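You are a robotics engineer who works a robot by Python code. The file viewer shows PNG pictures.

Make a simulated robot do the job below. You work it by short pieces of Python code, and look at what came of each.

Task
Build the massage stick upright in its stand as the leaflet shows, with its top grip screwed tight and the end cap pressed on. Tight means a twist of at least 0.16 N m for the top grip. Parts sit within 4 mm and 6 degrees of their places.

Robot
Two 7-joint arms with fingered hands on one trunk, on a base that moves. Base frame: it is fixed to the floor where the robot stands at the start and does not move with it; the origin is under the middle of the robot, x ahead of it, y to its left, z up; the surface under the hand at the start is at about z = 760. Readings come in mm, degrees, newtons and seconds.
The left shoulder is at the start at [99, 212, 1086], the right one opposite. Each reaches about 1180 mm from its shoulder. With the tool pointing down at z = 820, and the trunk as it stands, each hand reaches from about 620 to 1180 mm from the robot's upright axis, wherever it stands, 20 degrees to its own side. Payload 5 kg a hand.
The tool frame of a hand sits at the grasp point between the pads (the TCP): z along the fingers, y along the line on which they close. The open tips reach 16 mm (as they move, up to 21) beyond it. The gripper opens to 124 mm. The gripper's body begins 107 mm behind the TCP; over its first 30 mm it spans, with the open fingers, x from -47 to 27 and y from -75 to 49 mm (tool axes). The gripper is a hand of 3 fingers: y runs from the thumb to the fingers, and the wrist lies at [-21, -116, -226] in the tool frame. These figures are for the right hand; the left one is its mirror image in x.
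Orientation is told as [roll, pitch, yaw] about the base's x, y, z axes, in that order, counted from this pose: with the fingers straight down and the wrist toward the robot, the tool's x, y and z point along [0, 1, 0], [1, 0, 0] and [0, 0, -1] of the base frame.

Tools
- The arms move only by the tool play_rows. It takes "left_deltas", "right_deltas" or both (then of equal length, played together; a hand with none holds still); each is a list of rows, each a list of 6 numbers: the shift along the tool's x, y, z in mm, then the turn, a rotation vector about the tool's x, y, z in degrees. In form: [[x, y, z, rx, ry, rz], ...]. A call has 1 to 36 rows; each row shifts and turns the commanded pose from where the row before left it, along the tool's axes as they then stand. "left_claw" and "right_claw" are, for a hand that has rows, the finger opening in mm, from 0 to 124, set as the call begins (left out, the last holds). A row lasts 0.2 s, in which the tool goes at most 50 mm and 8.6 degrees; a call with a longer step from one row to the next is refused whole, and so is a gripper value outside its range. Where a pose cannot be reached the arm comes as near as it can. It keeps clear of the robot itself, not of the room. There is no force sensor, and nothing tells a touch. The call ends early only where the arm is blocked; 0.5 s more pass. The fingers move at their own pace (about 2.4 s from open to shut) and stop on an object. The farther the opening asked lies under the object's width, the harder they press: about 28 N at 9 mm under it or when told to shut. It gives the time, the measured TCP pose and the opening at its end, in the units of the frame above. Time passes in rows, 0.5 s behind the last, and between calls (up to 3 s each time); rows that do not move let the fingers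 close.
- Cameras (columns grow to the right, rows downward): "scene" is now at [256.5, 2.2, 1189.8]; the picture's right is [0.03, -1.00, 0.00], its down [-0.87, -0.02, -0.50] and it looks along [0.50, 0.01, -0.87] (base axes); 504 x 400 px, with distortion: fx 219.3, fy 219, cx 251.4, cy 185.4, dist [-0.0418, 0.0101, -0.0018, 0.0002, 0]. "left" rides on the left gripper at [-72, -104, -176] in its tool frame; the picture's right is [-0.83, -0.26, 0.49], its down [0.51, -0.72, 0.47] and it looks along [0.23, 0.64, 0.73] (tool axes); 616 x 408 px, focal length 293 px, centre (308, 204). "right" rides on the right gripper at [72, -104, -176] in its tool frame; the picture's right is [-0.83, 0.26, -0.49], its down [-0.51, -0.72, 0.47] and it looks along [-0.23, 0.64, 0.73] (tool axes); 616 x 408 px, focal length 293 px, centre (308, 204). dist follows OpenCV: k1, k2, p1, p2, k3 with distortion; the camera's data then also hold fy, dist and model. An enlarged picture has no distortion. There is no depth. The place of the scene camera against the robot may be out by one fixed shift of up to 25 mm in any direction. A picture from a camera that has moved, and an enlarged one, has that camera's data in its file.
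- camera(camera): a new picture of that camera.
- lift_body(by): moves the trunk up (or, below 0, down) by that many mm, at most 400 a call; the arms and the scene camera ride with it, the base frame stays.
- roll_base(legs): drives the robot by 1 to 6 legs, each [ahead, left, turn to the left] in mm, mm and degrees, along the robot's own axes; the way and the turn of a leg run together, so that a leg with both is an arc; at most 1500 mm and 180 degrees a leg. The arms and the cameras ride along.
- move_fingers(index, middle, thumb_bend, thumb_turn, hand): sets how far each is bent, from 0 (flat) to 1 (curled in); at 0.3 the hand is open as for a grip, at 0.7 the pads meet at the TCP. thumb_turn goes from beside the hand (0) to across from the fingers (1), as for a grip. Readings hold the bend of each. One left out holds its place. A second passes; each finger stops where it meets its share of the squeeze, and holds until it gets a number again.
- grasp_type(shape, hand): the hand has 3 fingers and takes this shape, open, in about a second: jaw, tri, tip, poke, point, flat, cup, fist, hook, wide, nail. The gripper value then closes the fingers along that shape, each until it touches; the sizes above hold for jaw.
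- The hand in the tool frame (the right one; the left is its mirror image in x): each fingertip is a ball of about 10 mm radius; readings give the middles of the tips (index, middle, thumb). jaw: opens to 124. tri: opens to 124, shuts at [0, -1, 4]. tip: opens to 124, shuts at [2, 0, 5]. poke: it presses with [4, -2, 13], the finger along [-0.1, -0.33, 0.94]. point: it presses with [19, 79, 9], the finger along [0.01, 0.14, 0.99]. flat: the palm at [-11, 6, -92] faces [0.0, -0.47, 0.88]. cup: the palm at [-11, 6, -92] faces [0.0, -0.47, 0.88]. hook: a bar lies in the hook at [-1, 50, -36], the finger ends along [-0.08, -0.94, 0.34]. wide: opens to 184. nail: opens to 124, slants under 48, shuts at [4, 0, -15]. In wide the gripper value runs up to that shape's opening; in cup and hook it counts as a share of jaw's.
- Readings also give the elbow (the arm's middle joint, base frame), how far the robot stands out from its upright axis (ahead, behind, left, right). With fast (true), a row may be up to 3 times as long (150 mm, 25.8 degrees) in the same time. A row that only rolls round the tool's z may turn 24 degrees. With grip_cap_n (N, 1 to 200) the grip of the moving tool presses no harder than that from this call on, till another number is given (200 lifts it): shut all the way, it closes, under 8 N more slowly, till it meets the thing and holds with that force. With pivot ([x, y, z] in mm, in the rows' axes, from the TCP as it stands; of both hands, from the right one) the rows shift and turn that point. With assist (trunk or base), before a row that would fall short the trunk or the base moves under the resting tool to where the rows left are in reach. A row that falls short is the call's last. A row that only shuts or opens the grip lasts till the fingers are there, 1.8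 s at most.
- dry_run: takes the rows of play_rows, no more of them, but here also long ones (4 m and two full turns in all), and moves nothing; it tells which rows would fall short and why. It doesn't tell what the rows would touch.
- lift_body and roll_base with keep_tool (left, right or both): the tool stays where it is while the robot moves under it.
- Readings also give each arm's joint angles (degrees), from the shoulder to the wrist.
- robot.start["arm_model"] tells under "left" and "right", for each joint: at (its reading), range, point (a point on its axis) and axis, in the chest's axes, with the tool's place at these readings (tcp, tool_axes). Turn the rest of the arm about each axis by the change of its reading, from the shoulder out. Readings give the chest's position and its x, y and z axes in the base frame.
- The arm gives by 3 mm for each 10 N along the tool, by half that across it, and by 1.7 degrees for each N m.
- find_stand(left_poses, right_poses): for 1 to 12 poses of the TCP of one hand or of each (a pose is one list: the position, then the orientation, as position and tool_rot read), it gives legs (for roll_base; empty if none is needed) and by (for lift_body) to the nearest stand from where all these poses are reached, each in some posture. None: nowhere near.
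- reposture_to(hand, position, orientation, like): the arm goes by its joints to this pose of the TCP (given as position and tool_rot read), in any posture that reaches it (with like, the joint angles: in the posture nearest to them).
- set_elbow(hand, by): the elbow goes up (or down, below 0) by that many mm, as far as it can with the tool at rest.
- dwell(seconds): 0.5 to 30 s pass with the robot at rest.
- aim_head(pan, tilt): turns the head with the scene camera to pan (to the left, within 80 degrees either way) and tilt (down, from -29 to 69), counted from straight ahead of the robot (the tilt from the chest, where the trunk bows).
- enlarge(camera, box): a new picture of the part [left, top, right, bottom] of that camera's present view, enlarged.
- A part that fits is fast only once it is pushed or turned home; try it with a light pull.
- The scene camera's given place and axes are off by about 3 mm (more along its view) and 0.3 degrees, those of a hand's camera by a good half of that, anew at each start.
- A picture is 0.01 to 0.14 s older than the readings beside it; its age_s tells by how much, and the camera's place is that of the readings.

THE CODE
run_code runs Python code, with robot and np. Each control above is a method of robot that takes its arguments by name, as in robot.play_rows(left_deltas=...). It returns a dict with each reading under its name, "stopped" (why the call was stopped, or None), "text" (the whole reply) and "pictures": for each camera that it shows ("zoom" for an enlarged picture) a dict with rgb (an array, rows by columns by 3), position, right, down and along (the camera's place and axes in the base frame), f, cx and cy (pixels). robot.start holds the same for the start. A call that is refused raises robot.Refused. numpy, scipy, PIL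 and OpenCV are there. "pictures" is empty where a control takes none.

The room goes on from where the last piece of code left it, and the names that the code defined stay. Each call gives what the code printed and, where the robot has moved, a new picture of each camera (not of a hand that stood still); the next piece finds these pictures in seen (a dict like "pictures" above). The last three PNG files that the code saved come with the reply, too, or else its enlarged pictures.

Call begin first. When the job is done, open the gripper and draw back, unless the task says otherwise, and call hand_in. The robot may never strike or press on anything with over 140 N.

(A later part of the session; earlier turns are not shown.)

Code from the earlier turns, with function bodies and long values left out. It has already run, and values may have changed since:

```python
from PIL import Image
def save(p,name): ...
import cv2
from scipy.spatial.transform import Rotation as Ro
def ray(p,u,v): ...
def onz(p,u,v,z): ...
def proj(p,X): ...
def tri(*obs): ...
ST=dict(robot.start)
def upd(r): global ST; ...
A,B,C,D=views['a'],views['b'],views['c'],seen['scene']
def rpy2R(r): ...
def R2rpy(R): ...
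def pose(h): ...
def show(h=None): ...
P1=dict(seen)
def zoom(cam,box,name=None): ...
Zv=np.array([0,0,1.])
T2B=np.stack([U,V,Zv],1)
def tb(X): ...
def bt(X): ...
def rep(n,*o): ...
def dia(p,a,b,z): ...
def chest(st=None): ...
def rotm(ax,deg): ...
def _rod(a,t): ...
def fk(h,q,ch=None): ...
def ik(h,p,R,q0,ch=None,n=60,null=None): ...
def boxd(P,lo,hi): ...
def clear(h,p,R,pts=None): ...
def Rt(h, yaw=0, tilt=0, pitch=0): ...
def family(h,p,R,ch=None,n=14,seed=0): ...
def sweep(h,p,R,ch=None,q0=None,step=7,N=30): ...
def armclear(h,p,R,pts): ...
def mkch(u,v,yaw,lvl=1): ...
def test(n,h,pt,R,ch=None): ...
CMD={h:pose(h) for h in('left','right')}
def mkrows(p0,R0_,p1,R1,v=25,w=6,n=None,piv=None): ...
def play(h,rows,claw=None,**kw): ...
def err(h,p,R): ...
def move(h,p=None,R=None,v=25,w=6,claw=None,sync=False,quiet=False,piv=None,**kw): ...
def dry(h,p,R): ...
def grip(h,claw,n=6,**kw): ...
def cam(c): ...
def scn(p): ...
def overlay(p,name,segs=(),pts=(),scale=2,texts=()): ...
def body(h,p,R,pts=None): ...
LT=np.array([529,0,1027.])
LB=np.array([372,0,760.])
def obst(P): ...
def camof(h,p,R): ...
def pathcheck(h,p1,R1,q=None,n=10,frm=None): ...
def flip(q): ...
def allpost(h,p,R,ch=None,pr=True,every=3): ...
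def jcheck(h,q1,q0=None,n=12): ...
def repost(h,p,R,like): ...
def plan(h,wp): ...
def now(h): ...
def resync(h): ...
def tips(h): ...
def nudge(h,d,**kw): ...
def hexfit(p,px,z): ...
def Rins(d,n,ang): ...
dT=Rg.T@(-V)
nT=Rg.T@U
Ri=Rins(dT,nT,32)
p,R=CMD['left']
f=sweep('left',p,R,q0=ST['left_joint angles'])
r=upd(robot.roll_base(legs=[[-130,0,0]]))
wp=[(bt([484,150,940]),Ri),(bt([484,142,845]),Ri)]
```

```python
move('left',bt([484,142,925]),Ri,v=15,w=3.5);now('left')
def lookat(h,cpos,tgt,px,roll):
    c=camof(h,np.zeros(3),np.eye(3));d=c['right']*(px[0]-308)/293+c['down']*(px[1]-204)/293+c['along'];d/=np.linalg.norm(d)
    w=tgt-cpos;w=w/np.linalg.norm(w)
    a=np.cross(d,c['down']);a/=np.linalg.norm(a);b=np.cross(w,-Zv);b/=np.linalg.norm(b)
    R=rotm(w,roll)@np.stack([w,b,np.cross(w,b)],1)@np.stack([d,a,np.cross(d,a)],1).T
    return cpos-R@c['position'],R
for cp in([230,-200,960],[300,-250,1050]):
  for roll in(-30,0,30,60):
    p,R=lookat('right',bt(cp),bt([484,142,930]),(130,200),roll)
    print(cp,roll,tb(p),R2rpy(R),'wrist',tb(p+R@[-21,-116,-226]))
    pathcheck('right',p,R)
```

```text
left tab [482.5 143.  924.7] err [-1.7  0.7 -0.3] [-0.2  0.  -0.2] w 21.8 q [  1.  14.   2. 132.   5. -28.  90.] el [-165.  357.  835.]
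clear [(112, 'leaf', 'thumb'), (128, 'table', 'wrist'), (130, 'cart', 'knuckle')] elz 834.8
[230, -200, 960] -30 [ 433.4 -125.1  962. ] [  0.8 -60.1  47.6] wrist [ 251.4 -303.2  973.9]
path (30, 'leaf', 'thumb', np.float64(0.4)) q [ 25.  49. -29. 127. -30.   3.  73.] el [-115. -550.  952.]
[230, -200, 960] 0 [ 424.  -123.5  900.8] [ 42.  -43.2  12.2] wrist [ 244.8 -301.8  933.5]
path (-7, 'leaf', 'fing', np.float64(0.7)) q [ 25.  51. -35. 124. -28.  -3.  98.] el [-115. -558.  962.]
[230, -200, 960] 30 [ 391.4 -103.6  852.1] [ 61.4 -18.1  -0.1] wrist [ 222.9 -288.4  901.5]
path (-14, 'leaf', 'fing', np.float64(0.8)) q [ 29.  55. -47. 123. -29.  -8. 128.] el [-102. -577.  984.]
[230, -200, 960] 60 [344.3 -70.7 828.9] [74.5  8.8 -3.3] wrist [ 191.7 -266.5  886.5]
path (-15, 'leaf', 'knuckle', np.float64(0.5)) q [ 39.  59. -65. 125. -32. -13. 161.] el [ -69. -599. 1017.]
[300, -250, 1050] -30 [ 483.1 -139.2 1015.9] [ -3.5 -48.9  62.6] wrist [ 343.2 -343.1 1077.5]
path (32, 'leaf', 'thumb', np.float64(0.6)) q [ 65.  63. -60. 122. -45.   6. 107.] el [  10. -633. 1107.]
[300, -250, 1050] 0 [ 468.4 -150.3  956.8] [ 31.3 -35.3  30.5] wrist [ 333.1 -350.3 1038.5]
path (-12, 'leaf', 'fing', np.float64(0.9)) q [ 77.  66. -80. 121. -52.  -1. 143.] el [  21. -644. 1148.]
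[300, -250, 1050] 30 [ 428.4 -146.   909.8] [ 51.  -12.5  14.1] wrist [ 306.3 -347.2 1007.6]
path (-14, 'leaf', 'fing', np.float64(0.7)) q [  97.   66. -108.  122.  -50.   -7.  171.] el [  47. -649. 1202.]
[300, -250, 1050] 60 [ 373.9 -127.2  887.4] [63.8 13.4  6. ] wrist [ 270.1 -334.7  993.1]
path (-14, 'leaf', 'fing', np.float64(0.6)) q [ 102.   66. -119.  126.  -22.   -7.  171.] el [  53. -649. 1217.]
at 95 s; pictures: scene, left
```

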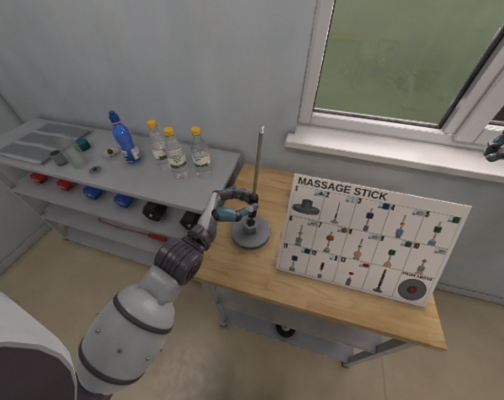

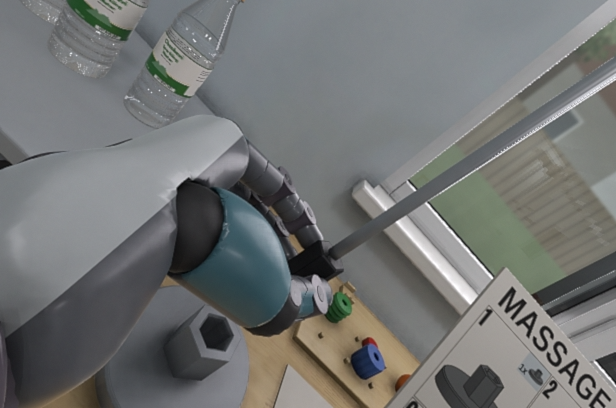

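```python
_body=body
def body(h,p,R,pts=None):
    return _body(h,p,R,pts)+[(p+R@np.array(t),14,'tip') for t in ST[h+'_fingertips']]
grip('right',20,n=2)
p,R=lookat('right',bt([170,-150,940]),bt([484,142,920]),(130,200),-15);print(tb(p))
wp=[(bt([400,-400,1110]),Rt('right',55,10,-30)),(p,R)]
plan('right',wp)
move('right',*wp[0],v=30);move('right',*wp[1],v=30);now('right')
```

```text
right width 20.1 [0.65, 0.64, 0.63, 1.0] [[9.0, 17.5, 4.3], [-15.2, 19.5, 5.3], [0.1, -19.6, 3.1]]
[ 382.3 -114.3  915.1]
path (70, 'leaf', 'tip', np.float64(0.4)) q [ 85.  88. -65. 112. -31.  47. 119.] el [-121. -678. 1267.]
path (37, 'leaf', 'tip', np.float64(1.0)) q [ 27.  57. -49. 132. 107.  26. -55.] el [-117. -586.  995.]
right tab [ 397.9 -399.5 1110.9] err [-2.2  0.2  0.9] [-0.2 -0.3 -0.2] w 20.3 q [ 83.  88. -63. 112. -31.  47. 119.] el [-125. -677. 1267.]
right tab [ 381.  -114.8  916.6] err [-1.2 -0.7  1.5] [-0.1 -0.2  0.1] w 20.3 q [ 33.  59. -56. 132. 105.  30. -52.] el [ -96. -600. 1014.]
clear [(39, 'leaf', 'tip'), (123, 'table', 'tip'), (399, 'sill', 'tip')] elz 1014.2
at 102 s; pictures: scene, right
```

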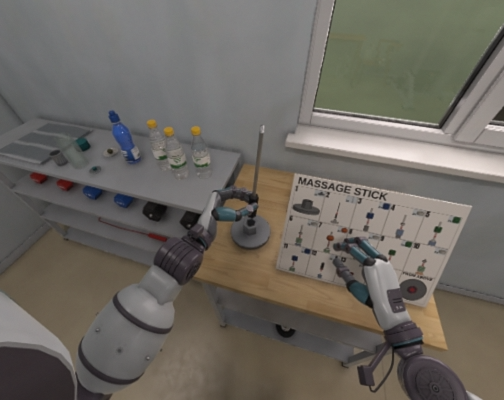

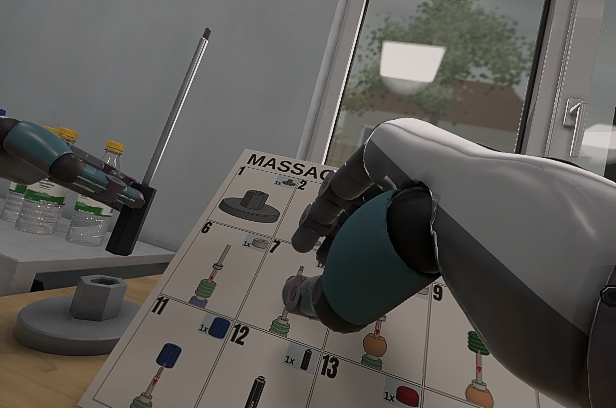

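```python
BASE={}
def camdata(c):
    p=cam(c)
    return scn(p) if c=='scene' else p
def look(c,tgt,hw,hh=None,W=500,H=500,gain=1.0,base=None):
    # tgt in base frame; hw half width in mm
    b=base or camdata(c);o=np.array(b['position'],float);w=tgt-o;d=np.linalg.norm(w);w/=d
    rt=np.cross(w,Zv);rt/=np.linalg.norm(rt);dn=np.cross(w,rt)
    f=W/2/hw*d;hh=hw*H/W
    cs=np.array([tgt+rt*a*hw+dn*e*hh for a in(-1,1) for e in(-1,1)]);px=proj(b,cs)
    Hh,Ww=b['rgb'].shape[:2]
    lo=np.clip(np.floor(px.min(0))-2,0,[Ww-12,Hh-12]);hi=np.clip(np.ceil(px.max(0))+2,lo+12,[Ww,Hh])
    z=zoom(c,[lo[0],lo[1],hi[0],hi[1]])
    if c=='scene': z=scn(z)
    uu,vv=np.meshgrid(np.arange(W),np.arange(H))
    X=o+(w[None]+rt[None]*((uu.ravel()-W/2)/f)[:,None]+dn[None]*((vv.ravel()-H/2)/f)[:,None])*d
    m=proj(z,X).astype('float32')
    im=cv2.remap(np.asarray(z['rgb']).astype('uint8'),m[:,0].reshape(H,W),m[:,1].reshape(H,W),cv2.INTER_CUBIC)
    if gain!=1: im=(255*(im/255.)**(1/gain)).astype('uint8')
    return dict(rgb=im,position=o,right=rt,down=dn,along=w,f=f,cx=W/2,cy=H/2,name=c,scale=W/2/hw)
def draw(v,segs=(),pts=(),circ=(),ticks=True):
    im=v['rgb'].copy();S_=16
    f=lambda X:tuple((np.clip(proj(v,X),-2000,3000)*S_).round().astype(int).tolist())
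    for a,b,c in segs: cv2.line(im,f(a),f(b),c,1,cv2.LINE_AA,4)
    for X,c in pts:
        x,y=proj(v,X).round().astype(int).tolist();cv2.drawMarker(im,(x,y),c,cv2.MARKER_CROSS,10,1)
    for C_,r,c,*ax in circ:
        n=ax[0] if ax else Zv;a=np.cross(n,[1,0.1,0]);a/=np.linalg.norm(a);b=np.cross(n,a)
        for t in np.linspace(0,2*np.pi,36,endpoint=False): cv2.circle(im,f(C_+r*(a*np.cos(t)+b*np.sin(t))),14,c,-1,cv2.LINE_AA,4)
    if ticks:
        for x in range(0,im.shape[1],50): cv2.line(im,(x,0),(x,8 if x%100 else 14),(255,255,255),1)
        for y in range(0,im.shape[0],50): cv2.line(im,(0,y),(8 if y%100 else 14,y),(255,255,255),1)
    return im
def panel(vs,name,**kw):
    Image.fromarray(np.hstack([draw(v,**kw) for v in vs])).save(name)
G=(0,255,0);RD=(255,0,0);YL=(255,255,0)
p,R=pose('left');c=tb(p)
vt=[look(cn,bt([c[0],c[1],c[2]+235]),30,gain=1.3) for cn in('scene','right')]
vb=[look(cn,bt([484,142,835]),45,gain=1.6) for cn in('scene','right','left')]
ax=[(bt([484,142,760]),bt([484,142,1200]),G)]
panel(vt,'z1.png',segs=ax);panel(vb,'z2.png',segs=ax,circ=[(bt([484,142,814]),17.7,RD)])
```

```text
at 102 s; pictures: z1.png, z2.png
```

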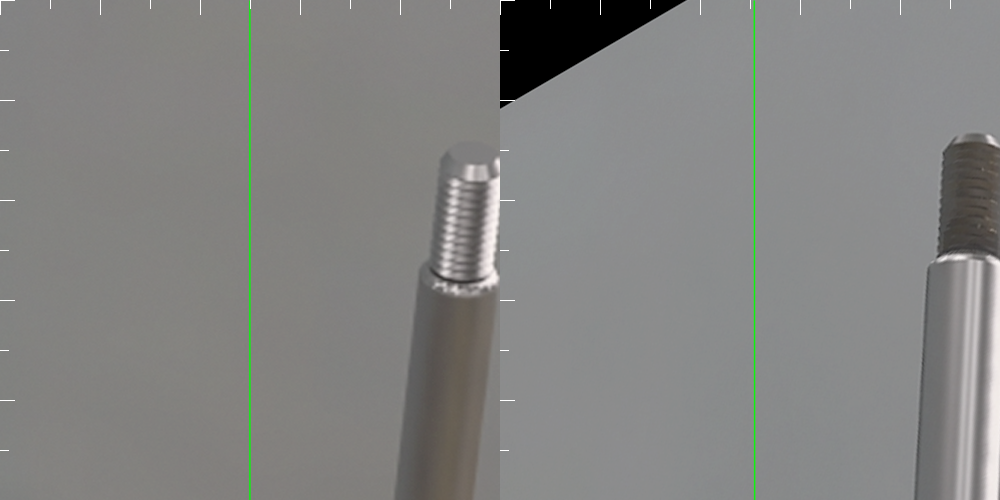

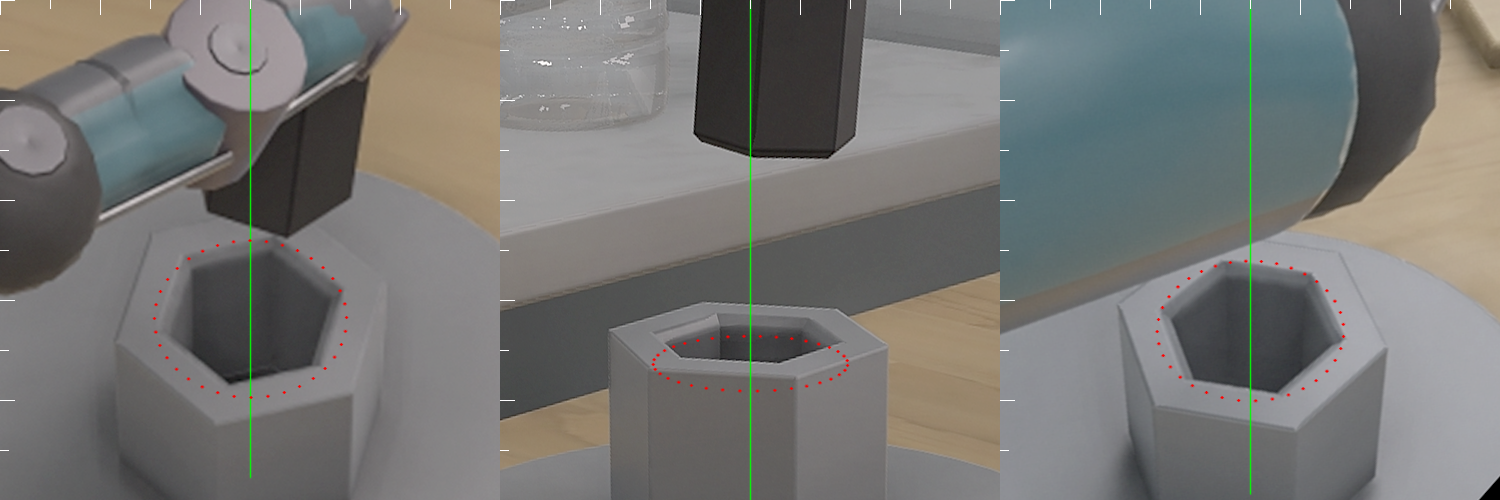

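```python
SK=rep('socket',(vb[0],250,311),(vb[1],248,339),(vb[2],251,326))
Xt=rep('tip',(vt[0],470,155),(vt[1],475,137))
Xb=rep('bottom',(vb[0],271,172),(vb[1],275,138))
d=(Xt-Xb);print(np.linalg.norm(d));d/=np.linalg.norm(d);print('dir tab',tb(d)*100)
p,R=pose('left');print('tool y',tb(R[:,1])*100,'bottom in tool',R.T@(Xb-p),'d tool',R.T@d*100)
J=Xb+d*90
vj=[look(cn,J-d*10,35,gain=2) for cn in('scene','right','left')]
panel(vj,'z1.png')
print([tb(v['along'])*100 for v in vj])
```

```text
socket [455.4 213.2 817.9] tab [482.4 141.9 817.9] [0.4, 1.0, 1.3]
tip [ 471.7  190.6 1170.5] tab [ 495.1  117.1 1170.5] [0.7, 0.7]
bottom [460.5 211.1 855.4] tab [487.1 139.  855.4] [0.1, 0.1]
315.91241432128226
dir tab [ 2.5 -6.9 99.7]
tool y [77.  63.7  2.6] bottom in tool [66.8 -0.2 18.9] d tool [-99.    0.1 -13.8]
[array([ 64.2,  17.7, -74.6]), array([74.6, 66.6, -1.3]), array([ 85.9, -27.9, -42.9])]
at 102 s; pictures: z1.png
```

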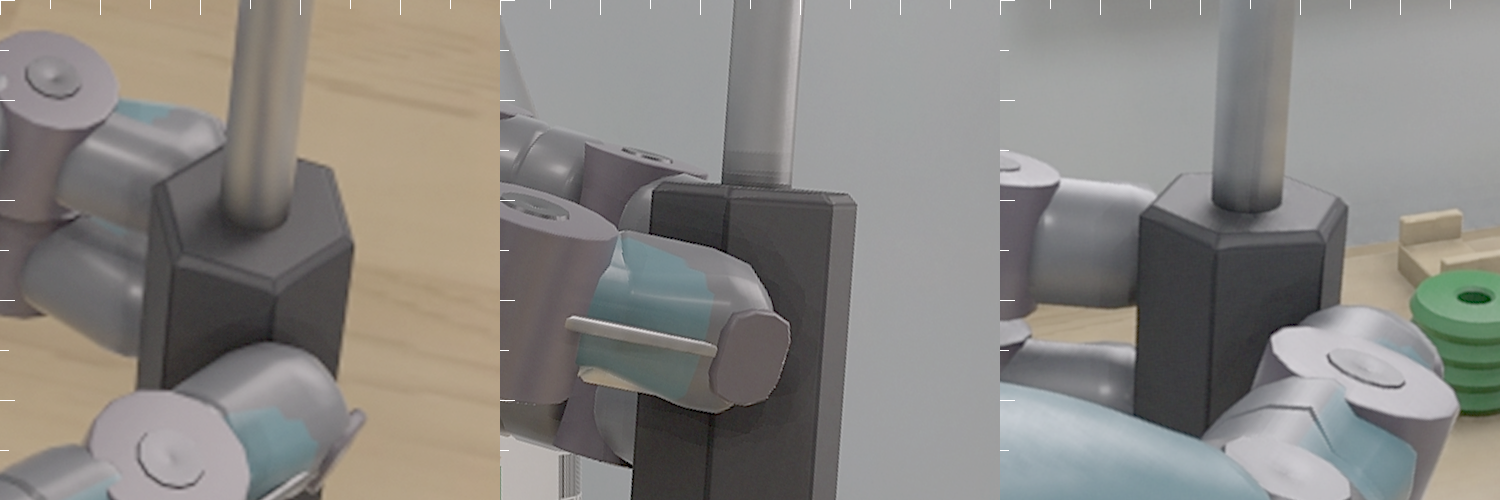

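```python
print(hexfit(vj[0],[(152,183),(171,262),(274,291),(353,243),(333,168)],J[2]-1.5)[1:])
Pc=np.array([tb(onz(vj[0],u,v,J[2]-1.5)) for u,v in [(152,183),(171,262),(274,291),(353,243),(333,168)]]);e=np.diff(Pc,axis=0);print(np.degrees(np.arctan2(e[:,1],e[:,0]))%60)
p,R=pose('left')
dT=R.T@d;bT=R.T@(Xb-p);nT=R.T@bt([np.cos(np.radians(60)),np.sin(np.radians(60)),0])
Ri=Rins(dT,nT,32)
def goto(h,p,R,tol=0.8,**kw):
    # move by the measured pose: the commanded pose gets the same step
    pm,Rm=pose(h);pc,Rc=CMD[h]
    return move(h,pc+(p-pm),R@Rm.T@Rc,**kw)
pt=SK+[0,0,12]-Ri@bT
plan('left',[(pt,Ri),(pt-[0,0,50],Ri)])
goto('left',pt+[0,0,15],Ri,v=10,w=3)
goto('left',pt,Ri,v=6,w=3);print(err('left',pt,Ri))
vt=[look(cn,SK+[0,0,320],30,gain=1.3) for cn in('scene','right')]
vb=[look(cn,SK+[0,0,10],35,gain=1.8) for cn in('scene','right','left')]
ax=[(SK-[0,0,50],SK+[0,0,400],G)]
panel(vt,'z1.png',segs=ax);panel(vb,'z2.png',segs=ax)
```

```text
(np.float64(24.7), array([16.9, 13.2, 11.6, 13.5, 15.7]))
[26.2 24.8 24.3 25.8]
path (79, 'leaf', 'tip', np.float64(0.1)) q [  7.  55. -14. 119.  32.   2.  97.] el [ -24.  611. 1000.]
path (44, 'cart', 'knuckle', np.float64(1.0)) q [  9.  54. -19. 114.  31.   7.  96.] el [-20. 601. 986.]
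left tab [481.3 151.4 916. ] err [-0.4 -0.3  2. ] [-0.   0.  -0.1] w 1.0 q [  6.  56. -12. 121.  34.   1.  97.] el [ -26.  611. 1006.]
left tab [478.5 151.8 898.3] err [-2.6 -0.1  1.6] [-0.  -0.   0.1] w 0.0 q [  6.  55. -14. 119.  33.   2.  96.] el [-29. 609. 998.]
(array([-2.2,  0.2, -0.4]), array([-0. , -0. ,  0.2]))
at 107 s; pictures: scene, left, z1.png, z2.png
```

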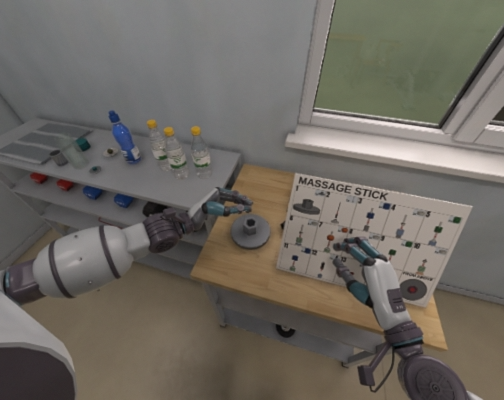

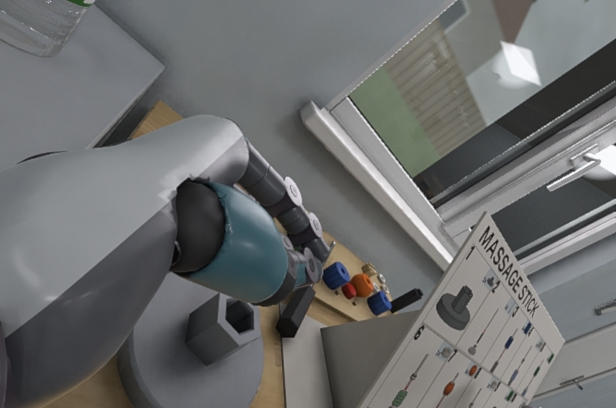

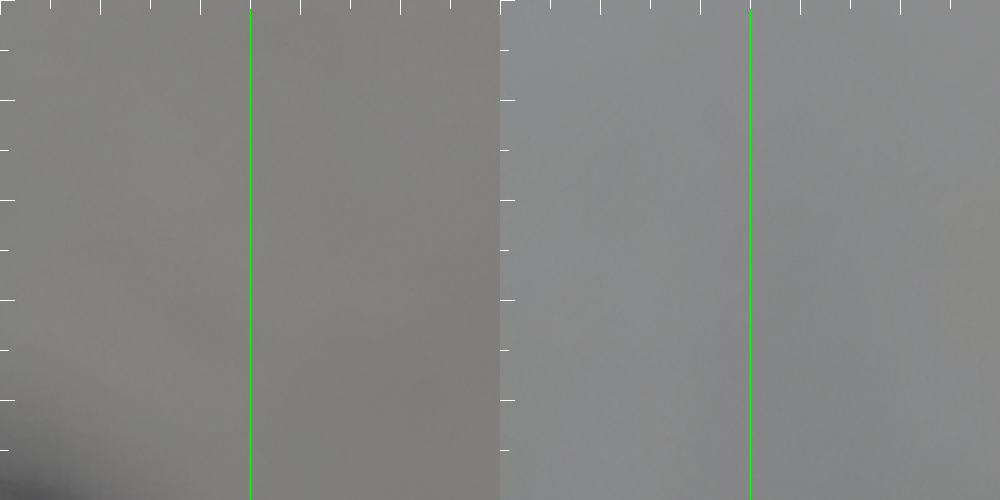

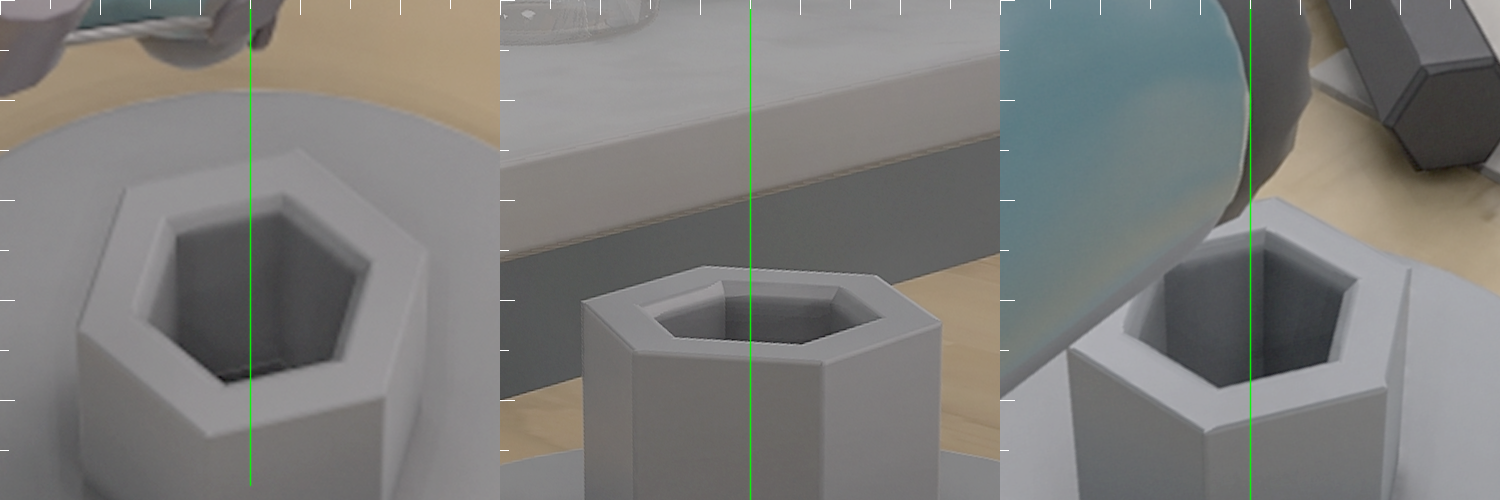

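```python
zoom('left',[260,225,440,350],'z1.png')
wp=[(bt([480,190,1000]),Rt('left',-15,70,0)),(bt([600,200,1080]),Rt('left',-60,25,0))]
plan('left',wp)
move('left',*wp[0]);move('left',*wp[1],claw=124)
```

```text
path (96, 'cart', 'knuckle', np.float64(0.1)) q [ 60.  84. -62. 116.  -8.  24. 152.] el [  97.  678. 1224.]
path (75, 'bottles', 'flange', np.float64(0.4)) q [ 95.  62. -65.  92. -63.  73. 162.] el [ 267.  587. 1213.]
left tab [477.6 189.1 999.7] err [-2.2 -1.2 -0.3] [-0.2  0.2  0.1] w 0.0 q [ 51.  84. -53. 116. -11.  24. 155.] el [  91.  677. 1216.]
left tab [ 599.   199.  1080.1] err [-0.8 -1.2  0.1] [-0.2  0.4  0. ] w 118.5 q [ 90.  61. -59.  92. -66.  75. 163.] el [ 269.  581. 1201.]
at 114 s; pictures: scene, left, z1.png
```

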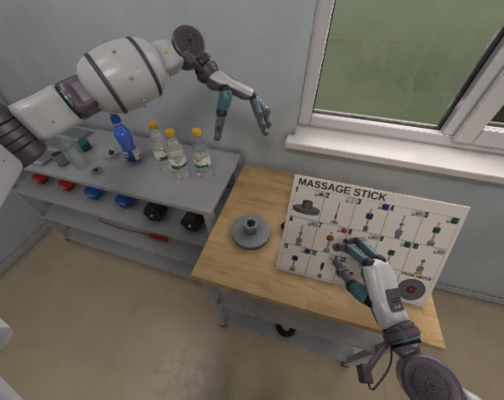

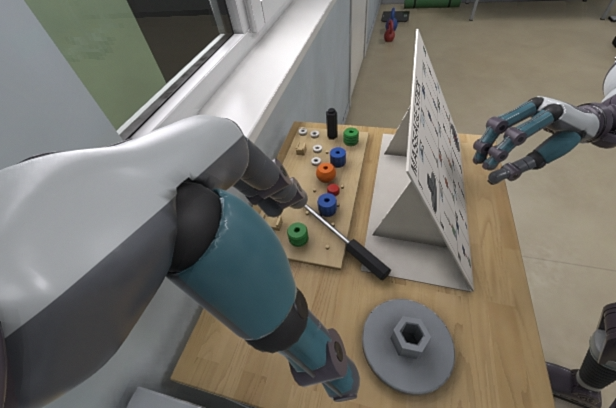

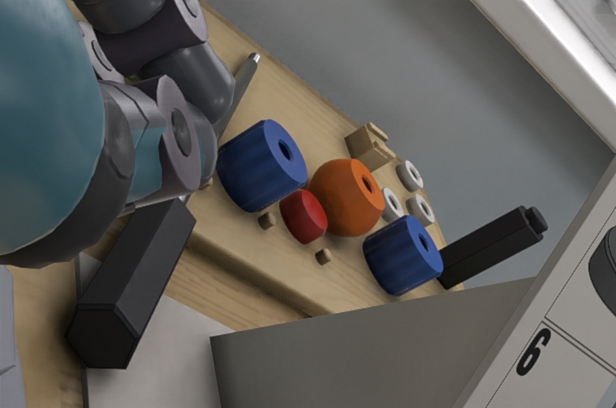

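```python
Q1=zoom('left',[275,100,405,290],'z1.png')
wp=[(bt([700,190,1060]),Rt('left',-50,0,5))]
plan('left',wp)
move('left',*wp[0])
Q2=zoom('left',[330,130,616,400],'z2.png')
```

```text
path (100, 'wall', 'tip', np.float64(1.0)) q [  88.   52.  -52.   91. -101.   76.  171.] el [ 312.  527. 1169.]
left tab [ 698.9  190.8 1060.4] err [-1.2  0.6  0.4] [-0.1 -0.2 -0. ] w 118.5 q [ 96.  55. -65.  92. -95.  70. 172.] el [ 307.  544. 1214.]
at 116 s; pictures: scene, left, z1.png, z2.png
```

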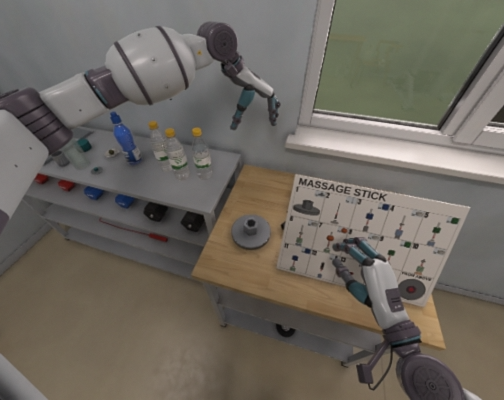

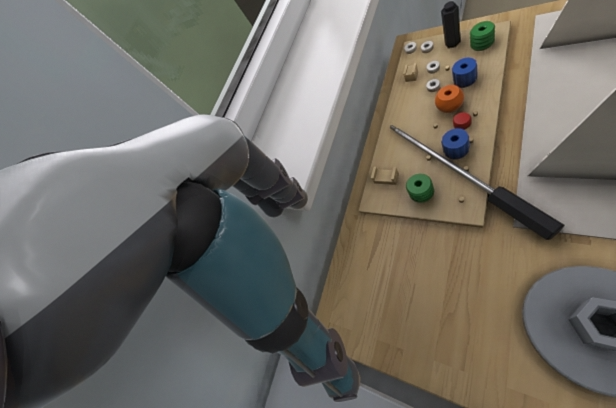

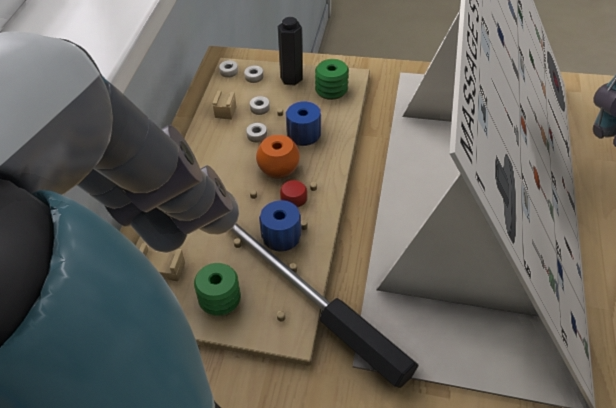

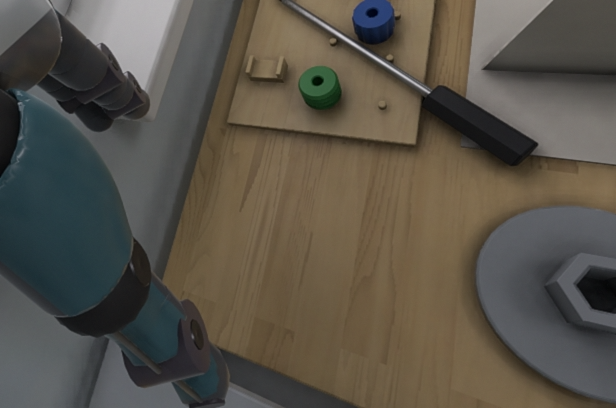

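```python
Q3=zoom('left',[380,0,520,170],'z1.png')
Q4=zoom('left',[470,170,580,250],'z2.png')
L5=cam('left')
rep('junction',(Q1,326,305),(Q2,428,94))
rep('green1',(Q1,216,278),(Q2,318,80))
rep('blue1',(Q1,280,212),(Q2,373,12))
rep('fin',(Q1,378,289),(Q2,483,69))
rep('cap',(Q1,293,188),(L5,462,117))
rep('orange',(Q1,277,146),(L5,449,93))
print('tip',tb(onz(L5,391,127,785)))
print('stand',tb(onz(Q2,608,290,818)))
```

```text
junction [593.9  81.8 791.4] tab [599.5  -9.  791.4] [1.0, 1.0]
green1 [694.2  95.  802.9] tab [700.5 -11.1 802.9] [0.5, 0.5]
blue1 [660.9  17.2 822.1] tab [655.9 -83.  822.1] [0.7, 0.7]
fin [558.9  29.8 761.6] tab [556.9 -55.1 761.6] [1.0, 1.0]
cap [677.3 -61.1 770.4] tab [ 660.3 -162.8  770.4] [0.0, 0.0]
orange [702.9 -83.2 805.2] tab [ 682.2 -188.6  805.2] [0.1, 0.1]
tip [ 778.9 -137.   785. ]
stand [482.7 141.3 818. ]
at 116 s; pictures: z1.png, z2.png
```

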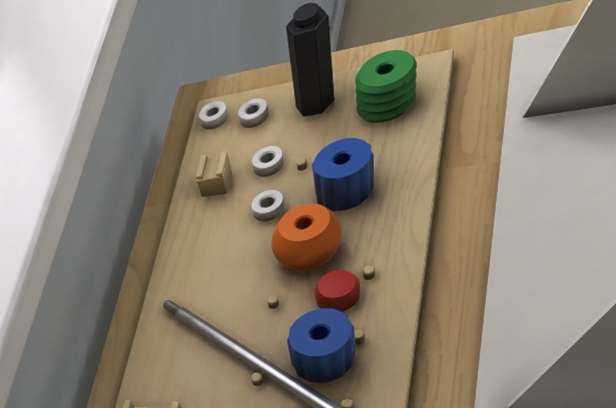

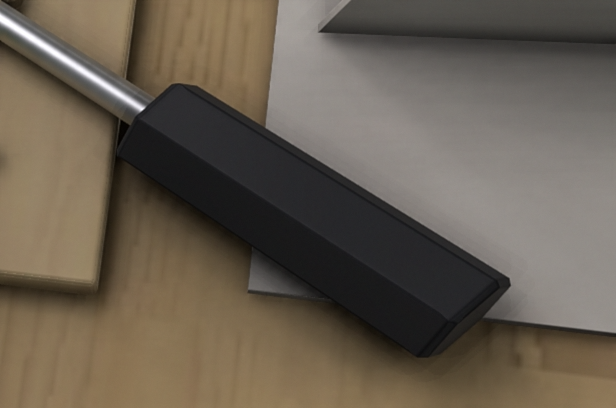

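```python
va=look('left',bt([565,10,778]),60,W=700,H=500,gain=1.6)
vta=look('left',bt([780,-140,778]),30)
wp=[(bt([650,215,960]),Rt('left',-25,45,0)),(bt([640,200,880]),Rt('left',-20,60,0))]
plan('left',wp)
for p,R in wp: c=camof('left',p,R);print(tb(c['position']),proj(c,bt([565,10,778])),proj(c,bt([780,-140,778])))
```

```text
path (-10, 'bottles', 'wrist', np.float64(1.0)) q [  58.    5.   32.   88. -135.  112.  171.] el [266. 234. 914.]
path (-25, 'bottles', 'wrist', np.float64(0.2)) q [  54.    0.   41.   82. -130.  107.  171.] el [232. 205. 889.]
[ 586.8  325.6 1135.4] [420.1 314.3] [373.9 189.9]
[ 582.1  345.  1030.4] [406.1 321.5] [367.2 192.2]
at 116 s; pictures: 176_zoom.png, 178_zoom.png
```

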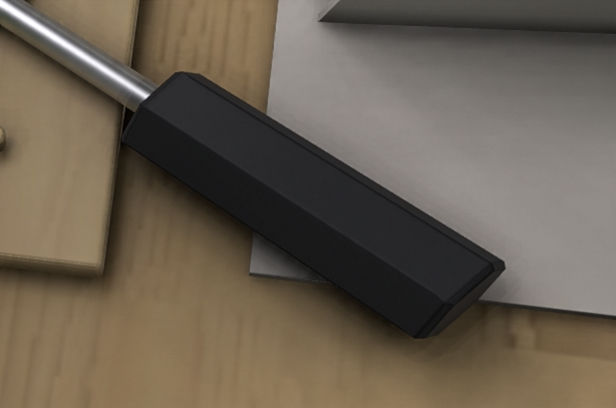

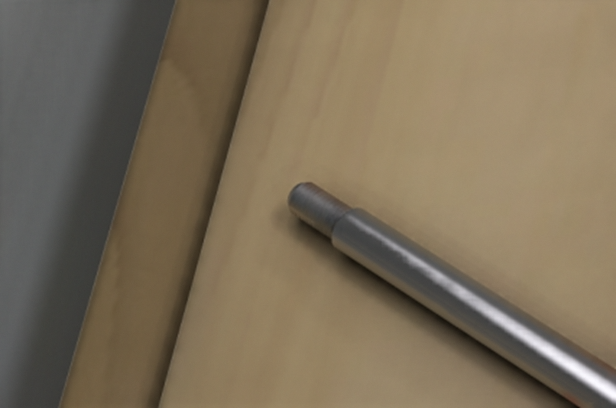

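```python
Sc=camdata('scene')
rep('cap1',(scn(B),277,107),(scn(P1['scene']),63,167),(Sc,197,132))
rep('cap2',(scn(P1['scene']),19,180),(Sc,170,132))
print('cap3',tb(onz(Sc,153,125,1000)))
rep('cart corner back',(scn(B),330,163),(scn(P1['scene']),143,170),(Sc,242,153))
rep('cart corner front',(scn(B),250,219),(scn(P1['scene']),124,272),(Sc,206,212))
```

```text
cap1 [ 602.5  489.1 1010.5] tab [ 669.5  392.3 1010.5] [1.5, 2.4, 1.0]
cap2 [ 548.2  561.3 1021.2] tab [ 626.8  472.  1021.2] [0.9, 0.9]
cap3 [ 684.2  587.1 1000. ]
cart corner back [787.6 412.6 811.9] tab [841.  288.7 811.9] [4.3, 6.5, 5.6]
cart corner front [378.5 303.3 902.9] tab [420.  242.5 902.9] [9.3, 18.2, 19.6]
at 116 s; pictures: none, as the robot has not moved
```

```python
print(tb(onz(Sc,206,212,795)),tb(onz(scn(B),250,219,795)),tb(onz(Sc,242,153,795)),tb(onz(scn(B),330,163,795)))
def cyld(P,c,r,z1):
    return np.linalg.norm(np.stack([np.maximum(np.hypot(P[:,0]-c[0],P[:,1]-c[1])-r,0),np.maximum(P[:,2]-z1,0)],1),axis=1)
def tri_d(P,v):
    # fin: triangle in the u-z plane
    A_=np.array([557,760.]);B_=np.array([498,972.]);e=(B_-A_)/np.linalg.norm(B_-A_);n=np.array([e[1],-e[0]])
    q=P[:,[0,2]]-A_;dn=np.maximum(q@n,0);top=np.maximum(P[:,2]-972,0)
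    el=(LT-LB)[[0,2]];el=el/np.linalg.norm(el);front=np.maximum(-((P[:,[0,2]]-LB[[0,2]])@np.array([el[1],-el[0]])),0)
    return np.sqrt(dn**2+top**2+front**2+np.maximum(np.abs(P[:,1]-v)-3,0)**2)
EXTRA={}
def obst(P):
    P=np.atleast_2d(P)@T2B
    e=(LT-LB);L=np.linalg.norm(e);e=e/L;n=np.array([e[2],0,-e[0]])
    Q=np.stack([(P-LB)@e,P[:,1],(P-LB)@n],1)
    o=dict(leaf=boxd(Q,[0,-391,-5],[L,35,5]),fin=np.minimum(tri_d(P,-54),tri_d(P,-305)),sill=boxd(P,[816,-900,899],[1000,98,930]),wall=872-P[:,0],
      table=boxd(P,[285,-430,600],[838,290,760]),cart=boxd(P,[500,290,0],[880,1400,800]),
      bottles=np.min([cyld(P,c,36,1025) for c in[(670,392),(627,472),(680,580),(700,760)]],0),
      stand=np.minimum(cyld(P,(483,142),70,777),cyld(P,(483,142),27,818)))
    for k,(c,r,z1) in EXTRA.items(): o[k]=cyld(P,c,r,z1)
    return o
def body(h,p,R,pts=None,tipsT=None):
    return _body(h,p,R,pts)+([(p+R@np.array(t),11,'tip') for t in ST[h+'_fingertips']] if TIPS else [])
TIPS=False
for ch_n,ch in{'now':None,'fwd':mkch(0,0,-8.7),'fwdleft':mkch(-20,120,0)}.items():
    print(ch_n)
    test('L -124','left',[583,-3,778],Rt('left',-124,8,-5),ch)
    test('L 56','left',[583,-3,778],Rt('left',56,-20,10),ch)
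    test('R -124','right',[583,-3,778],Rt('right',-124,0,-10),ch)
```

```text
[498.9 315.  795. ] [493.7 308.3 795. ] [871.4 299.7 795. ] [863.1 302.6 795. ]
now
L -124 left (2, 'fin', 'fing') | arm best (91, 'leaf') [ 106.   27. -118.   67.  145.  -64.  -97.] elz [(1261, 88), (1198, 91), (1125, 89), (1051, 82), (983, 69), (937, 44)]
L 56 left (1, 'leaf', 'wrist') | arm best (8, 'leaf') [ 122.    5. -143.   79.  103.  -73.  124.] elz [(1328, 8), (1249, -7), (1156, -39)]
R -124 right (5, 'fin', 'fing') | arm best (-18, 'leaf') [ 109.  -18. -143.   45.  -61.  100.  -10.] elz [(1224, -18), (1176, -39)]
fwd
L -124 left (2, 'fin', 'fing') | arm best (113, 'bottles') [ 120.   29. -141.   93.  160.  -43. -103.] elz [(1309, 113), (1241, 74), (1160, 48), (1074, 47), (987, 69), (907, 64)]
L 56 left (1, 'leaf', 'wrist') | arm best (22, 'leaf') [ 126.    8. -144.  101.   98.  -70.  142.] elz [(1362, 22), (1265, 18), (1155, -12)]
R -124 right (5, 'fin', 'fing') | arm best (30, 'leaf') [ 120.  -18. -144.   74.  -52.   87.    6.] elz [(1306, 30), (1229, 15)]
fwdleft
L -124 left (2, 'fin', 'fing') | arm best (100, 'bottles') [ 115.    7. -134.   77.  163.  -48.  -98.] elz [(1275, 100), (1205, 63), (1120, 42), (1031, 53), (952, 85), (901, 50)]
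L 56 left (1, 'leaf', 'wrist') | arm best (14, 'leaf') [ 124.  -16. -143.   80.  112.  -72.  132.] elz [(1341, 14), (1259, 8), (1156, -21)]
R -124 right (5, 'fin', 'fing') | arm best (36, 'leaf') [ 120.    6. -142.   87.  -65.   86.    9.] elz [(1314, 36), (1226, 13)]
at 116 s; pictures: none, as the robot has not moved
```

```python
TIPS=True
move('left',bt([520,170,1150]),Rt('left',-52,10,0),claw=30)
p=bt([520,150,1150]);R=Rt('left',-90,5,0)
q,ep,er,_=ik('left',p,R,flip(ST['left_joint angles']));print(q,ep,er)
w=jcheck('left',q)
if w[0]>50: repost('left',p,R,q)
```

```text
left tab [ 519.8  170.2 1147.9] err [-0.2  0.2 -2.1] [ 0.2  0.1 -0.2] w 29.7 q [ 167.   62. -145.  116.  -57.   41.  172.] el [ 188.  605. 1459.]
[ 151.6   58.3 -128.9  106.9  139.2  -57.5  -51.3] 3.877889789226141e-05 7.169757717306591e-06
jpath (132, 'wall', 'tip', np.float64(0.58)) [[520.0, 171.0, 1148.0], [551.0, 95.0, 1216.0], [626.0, 81.0, 1270.0], [692.0, 120.0, 1263.0], [694.0, 166.0, 1203.0], [623.0, 178.0, 1148.0], [520.0, 150.0, 1150.0]]
left repost None err [-0.   0.4 -0.6] [0.1 0.  0.2] q [ 146.   60. -122.  107.  135.  -60.  -48.] el [ 251.  582. 1416.]
at 125 s; pictures: scene, left
```

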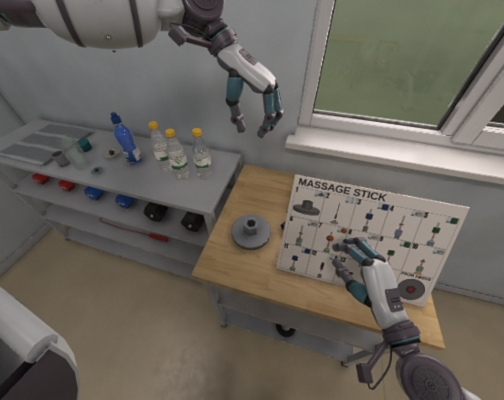

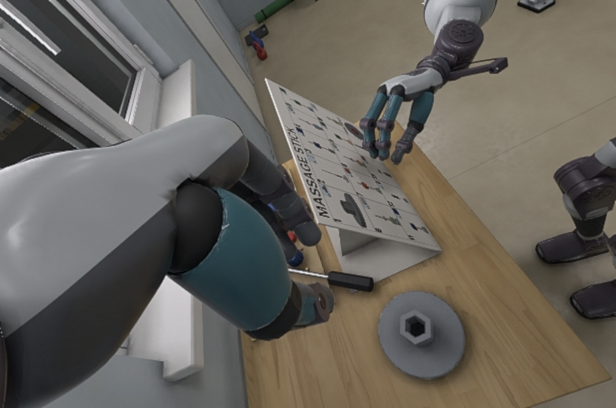

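```python
vA=look('left',bt([560,12,778]),60,W=700,H=500,gain=1.8)
wp=[(bt([640,130,1000]),Rt('left',-110,0,0)),(bt([650,110,830]),Rt('left',-115,0,-18))]
plan('left',wp)
move('left',*wp[0],claw=60);move('left',*wp[1],v=20);now('left')
vB=look('left',bt([560,12,778]),60,W=700,H=500,gain=1.8)
panel([va,vA],'z1.png');panel([vB],'z2.png');print(tb(vB['position']))
```

```text
path (77, 'leaf', 'fing', np.float64(0.9)) q [ 125.   46. -117.   82.  140.  -64.  -83.] el [ 356.  485. 1345.]
path (-15, 'bottles', 'fore', np.float64(1.0)) q [ 102.   39. -108.   60.  154.  -72. -109.] el [ 382.  432. 1199.]
left tab [642.  130.4 999.4] err [ 1.9  0.7 -0.6] [-0.4  0.2  0.1] w 57.7 q [ 123.   47. -114.   82.  138.  -65.  -82.] el [ 356.  487. 1333.]
left tab [651.  109.2 828.8] err [ 1.1 -0.7 -1.2] [ 0.2 -0.1  0.2] w 57.8 q [  95.   40.  -94.   60.  143.  -74. -104.] el [ 368.  439. 1160.]
clear [(-25, 'bottles', 'fore'), (42, 'table', 'tip'), (64, 'wall', 'wrist')] elz 1160.4
[649.8 279.7 963.5]
at 130 s; pictures: scene, left, z1.png, z2.png
```

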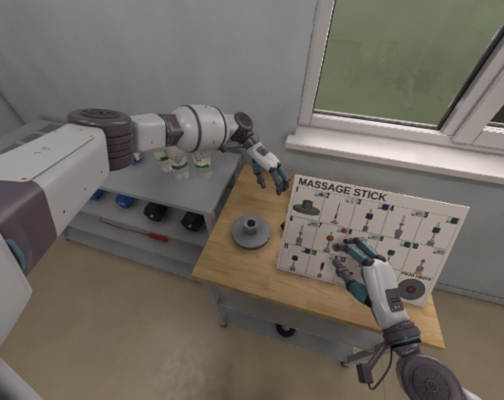

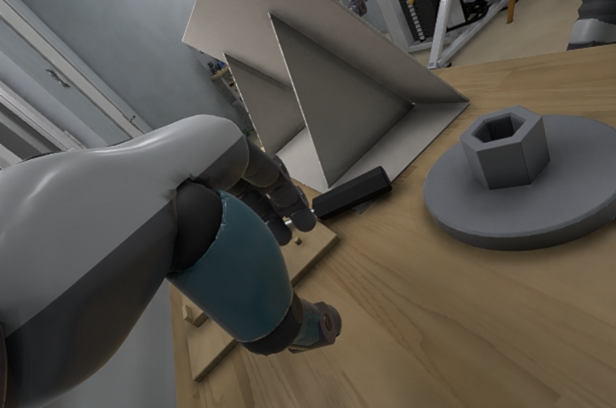

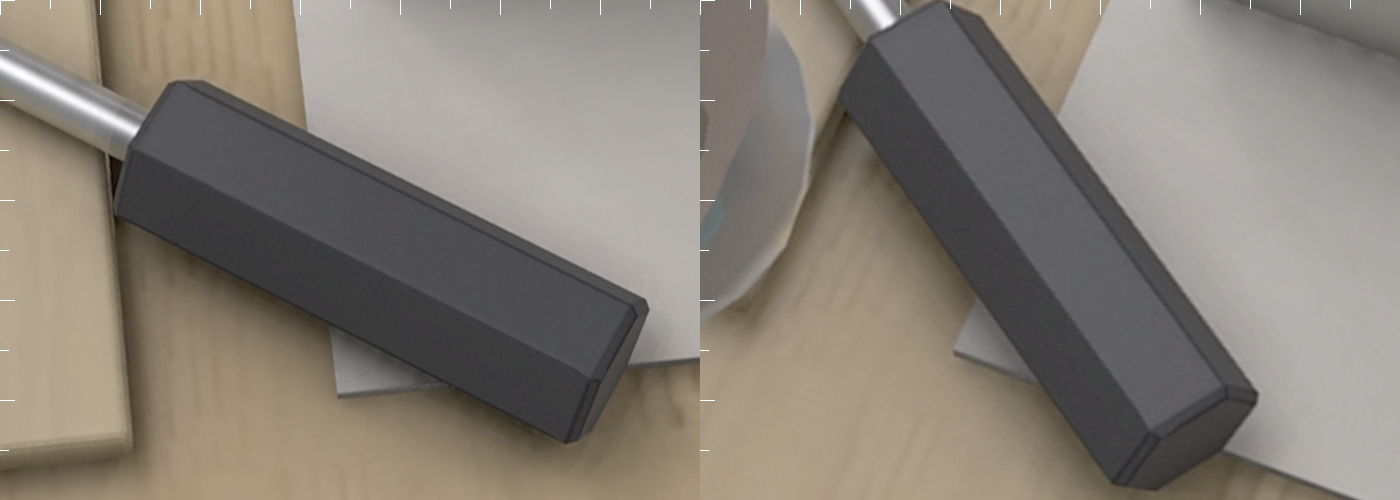

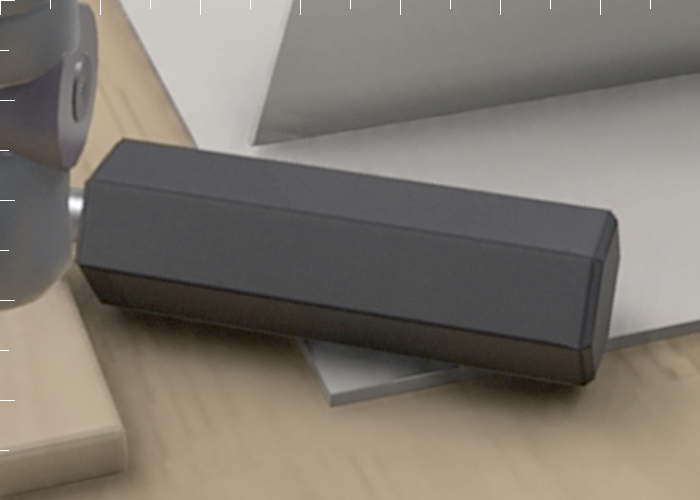

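```python
def pathcheck(h,p1,R1,q=None,n=10,frm=None,ignore=(),pr=True):
    p0,R0_=frm or CMD[h];q=np.array(q if q is not None else ST[h+'_joint angles']);rv=Ro.from_matrix(R0_.T@R1).as_rotvec();worst=(999,);fail=False
    for s in np.linspace(0,1,n+1)[1:]:
        p=p0+(p1-p0)*s;R=R0_@Ro.from_rotvec(rv*s).as_matrix()
        q,ep,er,pts=ik(h,p,R,q);c=[a for a in clear(h,p,R,pts) if a[1] not in ignore and a[1:] not in ignore][0]
        if ep>1 or er>.5: fail=True
        if c<worst[:3]: worst=c+(round(float(s),2),)
    if pr:print('path',worst,'IKFAIL' if fail else '','q',q.round(),'el',tb(pts[3]).round())
    global LASTW;LASTW=-999 if fail else worst[0]
    return q
def plan(h,wp,need=None,ignore=()):
    q=None;frm=CMD[h];m=999
    for p,R in wp: q=pathcheck(h,p,R,q=q,frm=frm,ignore=ignore);frm=(p,R);m=min(m,LASTW)
    if need is not None and m<need: raise RuntimeError(f'clearance {m}')
    return m
def go(h,wp,need=15,ignore=(),**kw):
    plan(h,wp,need,ignore)
    for p,R in wp: move(h,p,R,**kw)
move('left',bt([640,70,920]),Rt('left',-118,0,-3),v=15);now('left')
S2=camdata('scene')
v0=look('scene',bt([670,392,900]),130,W=400,H=500);
a=Sc['rgb'][110:190,140:230];b=S2['rgb'][110:190,140:230]
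Image.fromarray(np.hstack([a,b])).resize((1080,480),Image.BICUBIC).save('z1.png')
E1=rep('end top near',(va,590,378),(vA,448,428),(vB,592,258))
E2=rep('end top far',(va,633,302),(vA,526,388),(vB,606,210))
E3=rep('end side near',(va,564,441),(vA,413,482),(vB,583,348))
F1=rep('front top near',(va,134,150),(vA,172,42),(vB,90,182))
F2=rep('front top far',(va,178,84),(vA,246,2),(vB,126,140))
F3=rep('front side near',(va,118,214),(vA,141,104),(vB,82,266))
rep('plate corner',(va,338,395),(vA,255,352),(vB,331,396))
rep('tray corner',(va,130,435),(vB,123,430))
rep('fin',(vB,255,146),(Q2,483,69))
print('tip',tb(onz(vta,250,250,775)))
```

```text
left tab [641.3  68.5 918.5] err [ 1.6 -1.3 -1.5] [ 0.2  0.  -0. ] w 57.8 q [107.  40. -98.  75. 130. -70. -87.] el [ 383.  441. 1242.]
clear [(70, 'leaf', 'knuckle'), (91, 'wall', 'wrist'), (99, 'bottles', 'fore')] elz 1241.9
end top near [517.4 121.6 789.6] tab [529.8  42.  789.6] [0.9, 1.6, 0.9]
end top far [510.4 108.  789.2] tab [520.9  29.6 789.2] [1.0, 0.9, 0.4]
end side near [520.1 128.3 776.9] tab [533.6  48.1 776.9] [0.4, 1.3, 1.1]
front top near [594.9  82.5 788.1] tab [600.6  -8.4 788.1] [0.6, 1.1, 0.5]
front top far [588.   69.6 788.3] tab [591.7 -20.2 788.3] [0.5, 1.1, 0.7]
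front side near [597.6  89.6 775.7] tab [604.3  -1.8 775.7] [0.4, 0.6, 0.5]
plate corner [558.7 116.1 762.7] tab [569.9  30.3 762.7] [0.6, 1.0, 0.5]
tray corner [593.3 127.  768.2] tab [605.7  35.8 768.2] [0.2, 0.2]
fin [559.7  30.3 761.3] tab [557.9 -54.8 761.3] [0.1, 0.1]
tip [ 781.2 -142.3  775. ]
at 132 s; pictures: scene, left, z1.png
```

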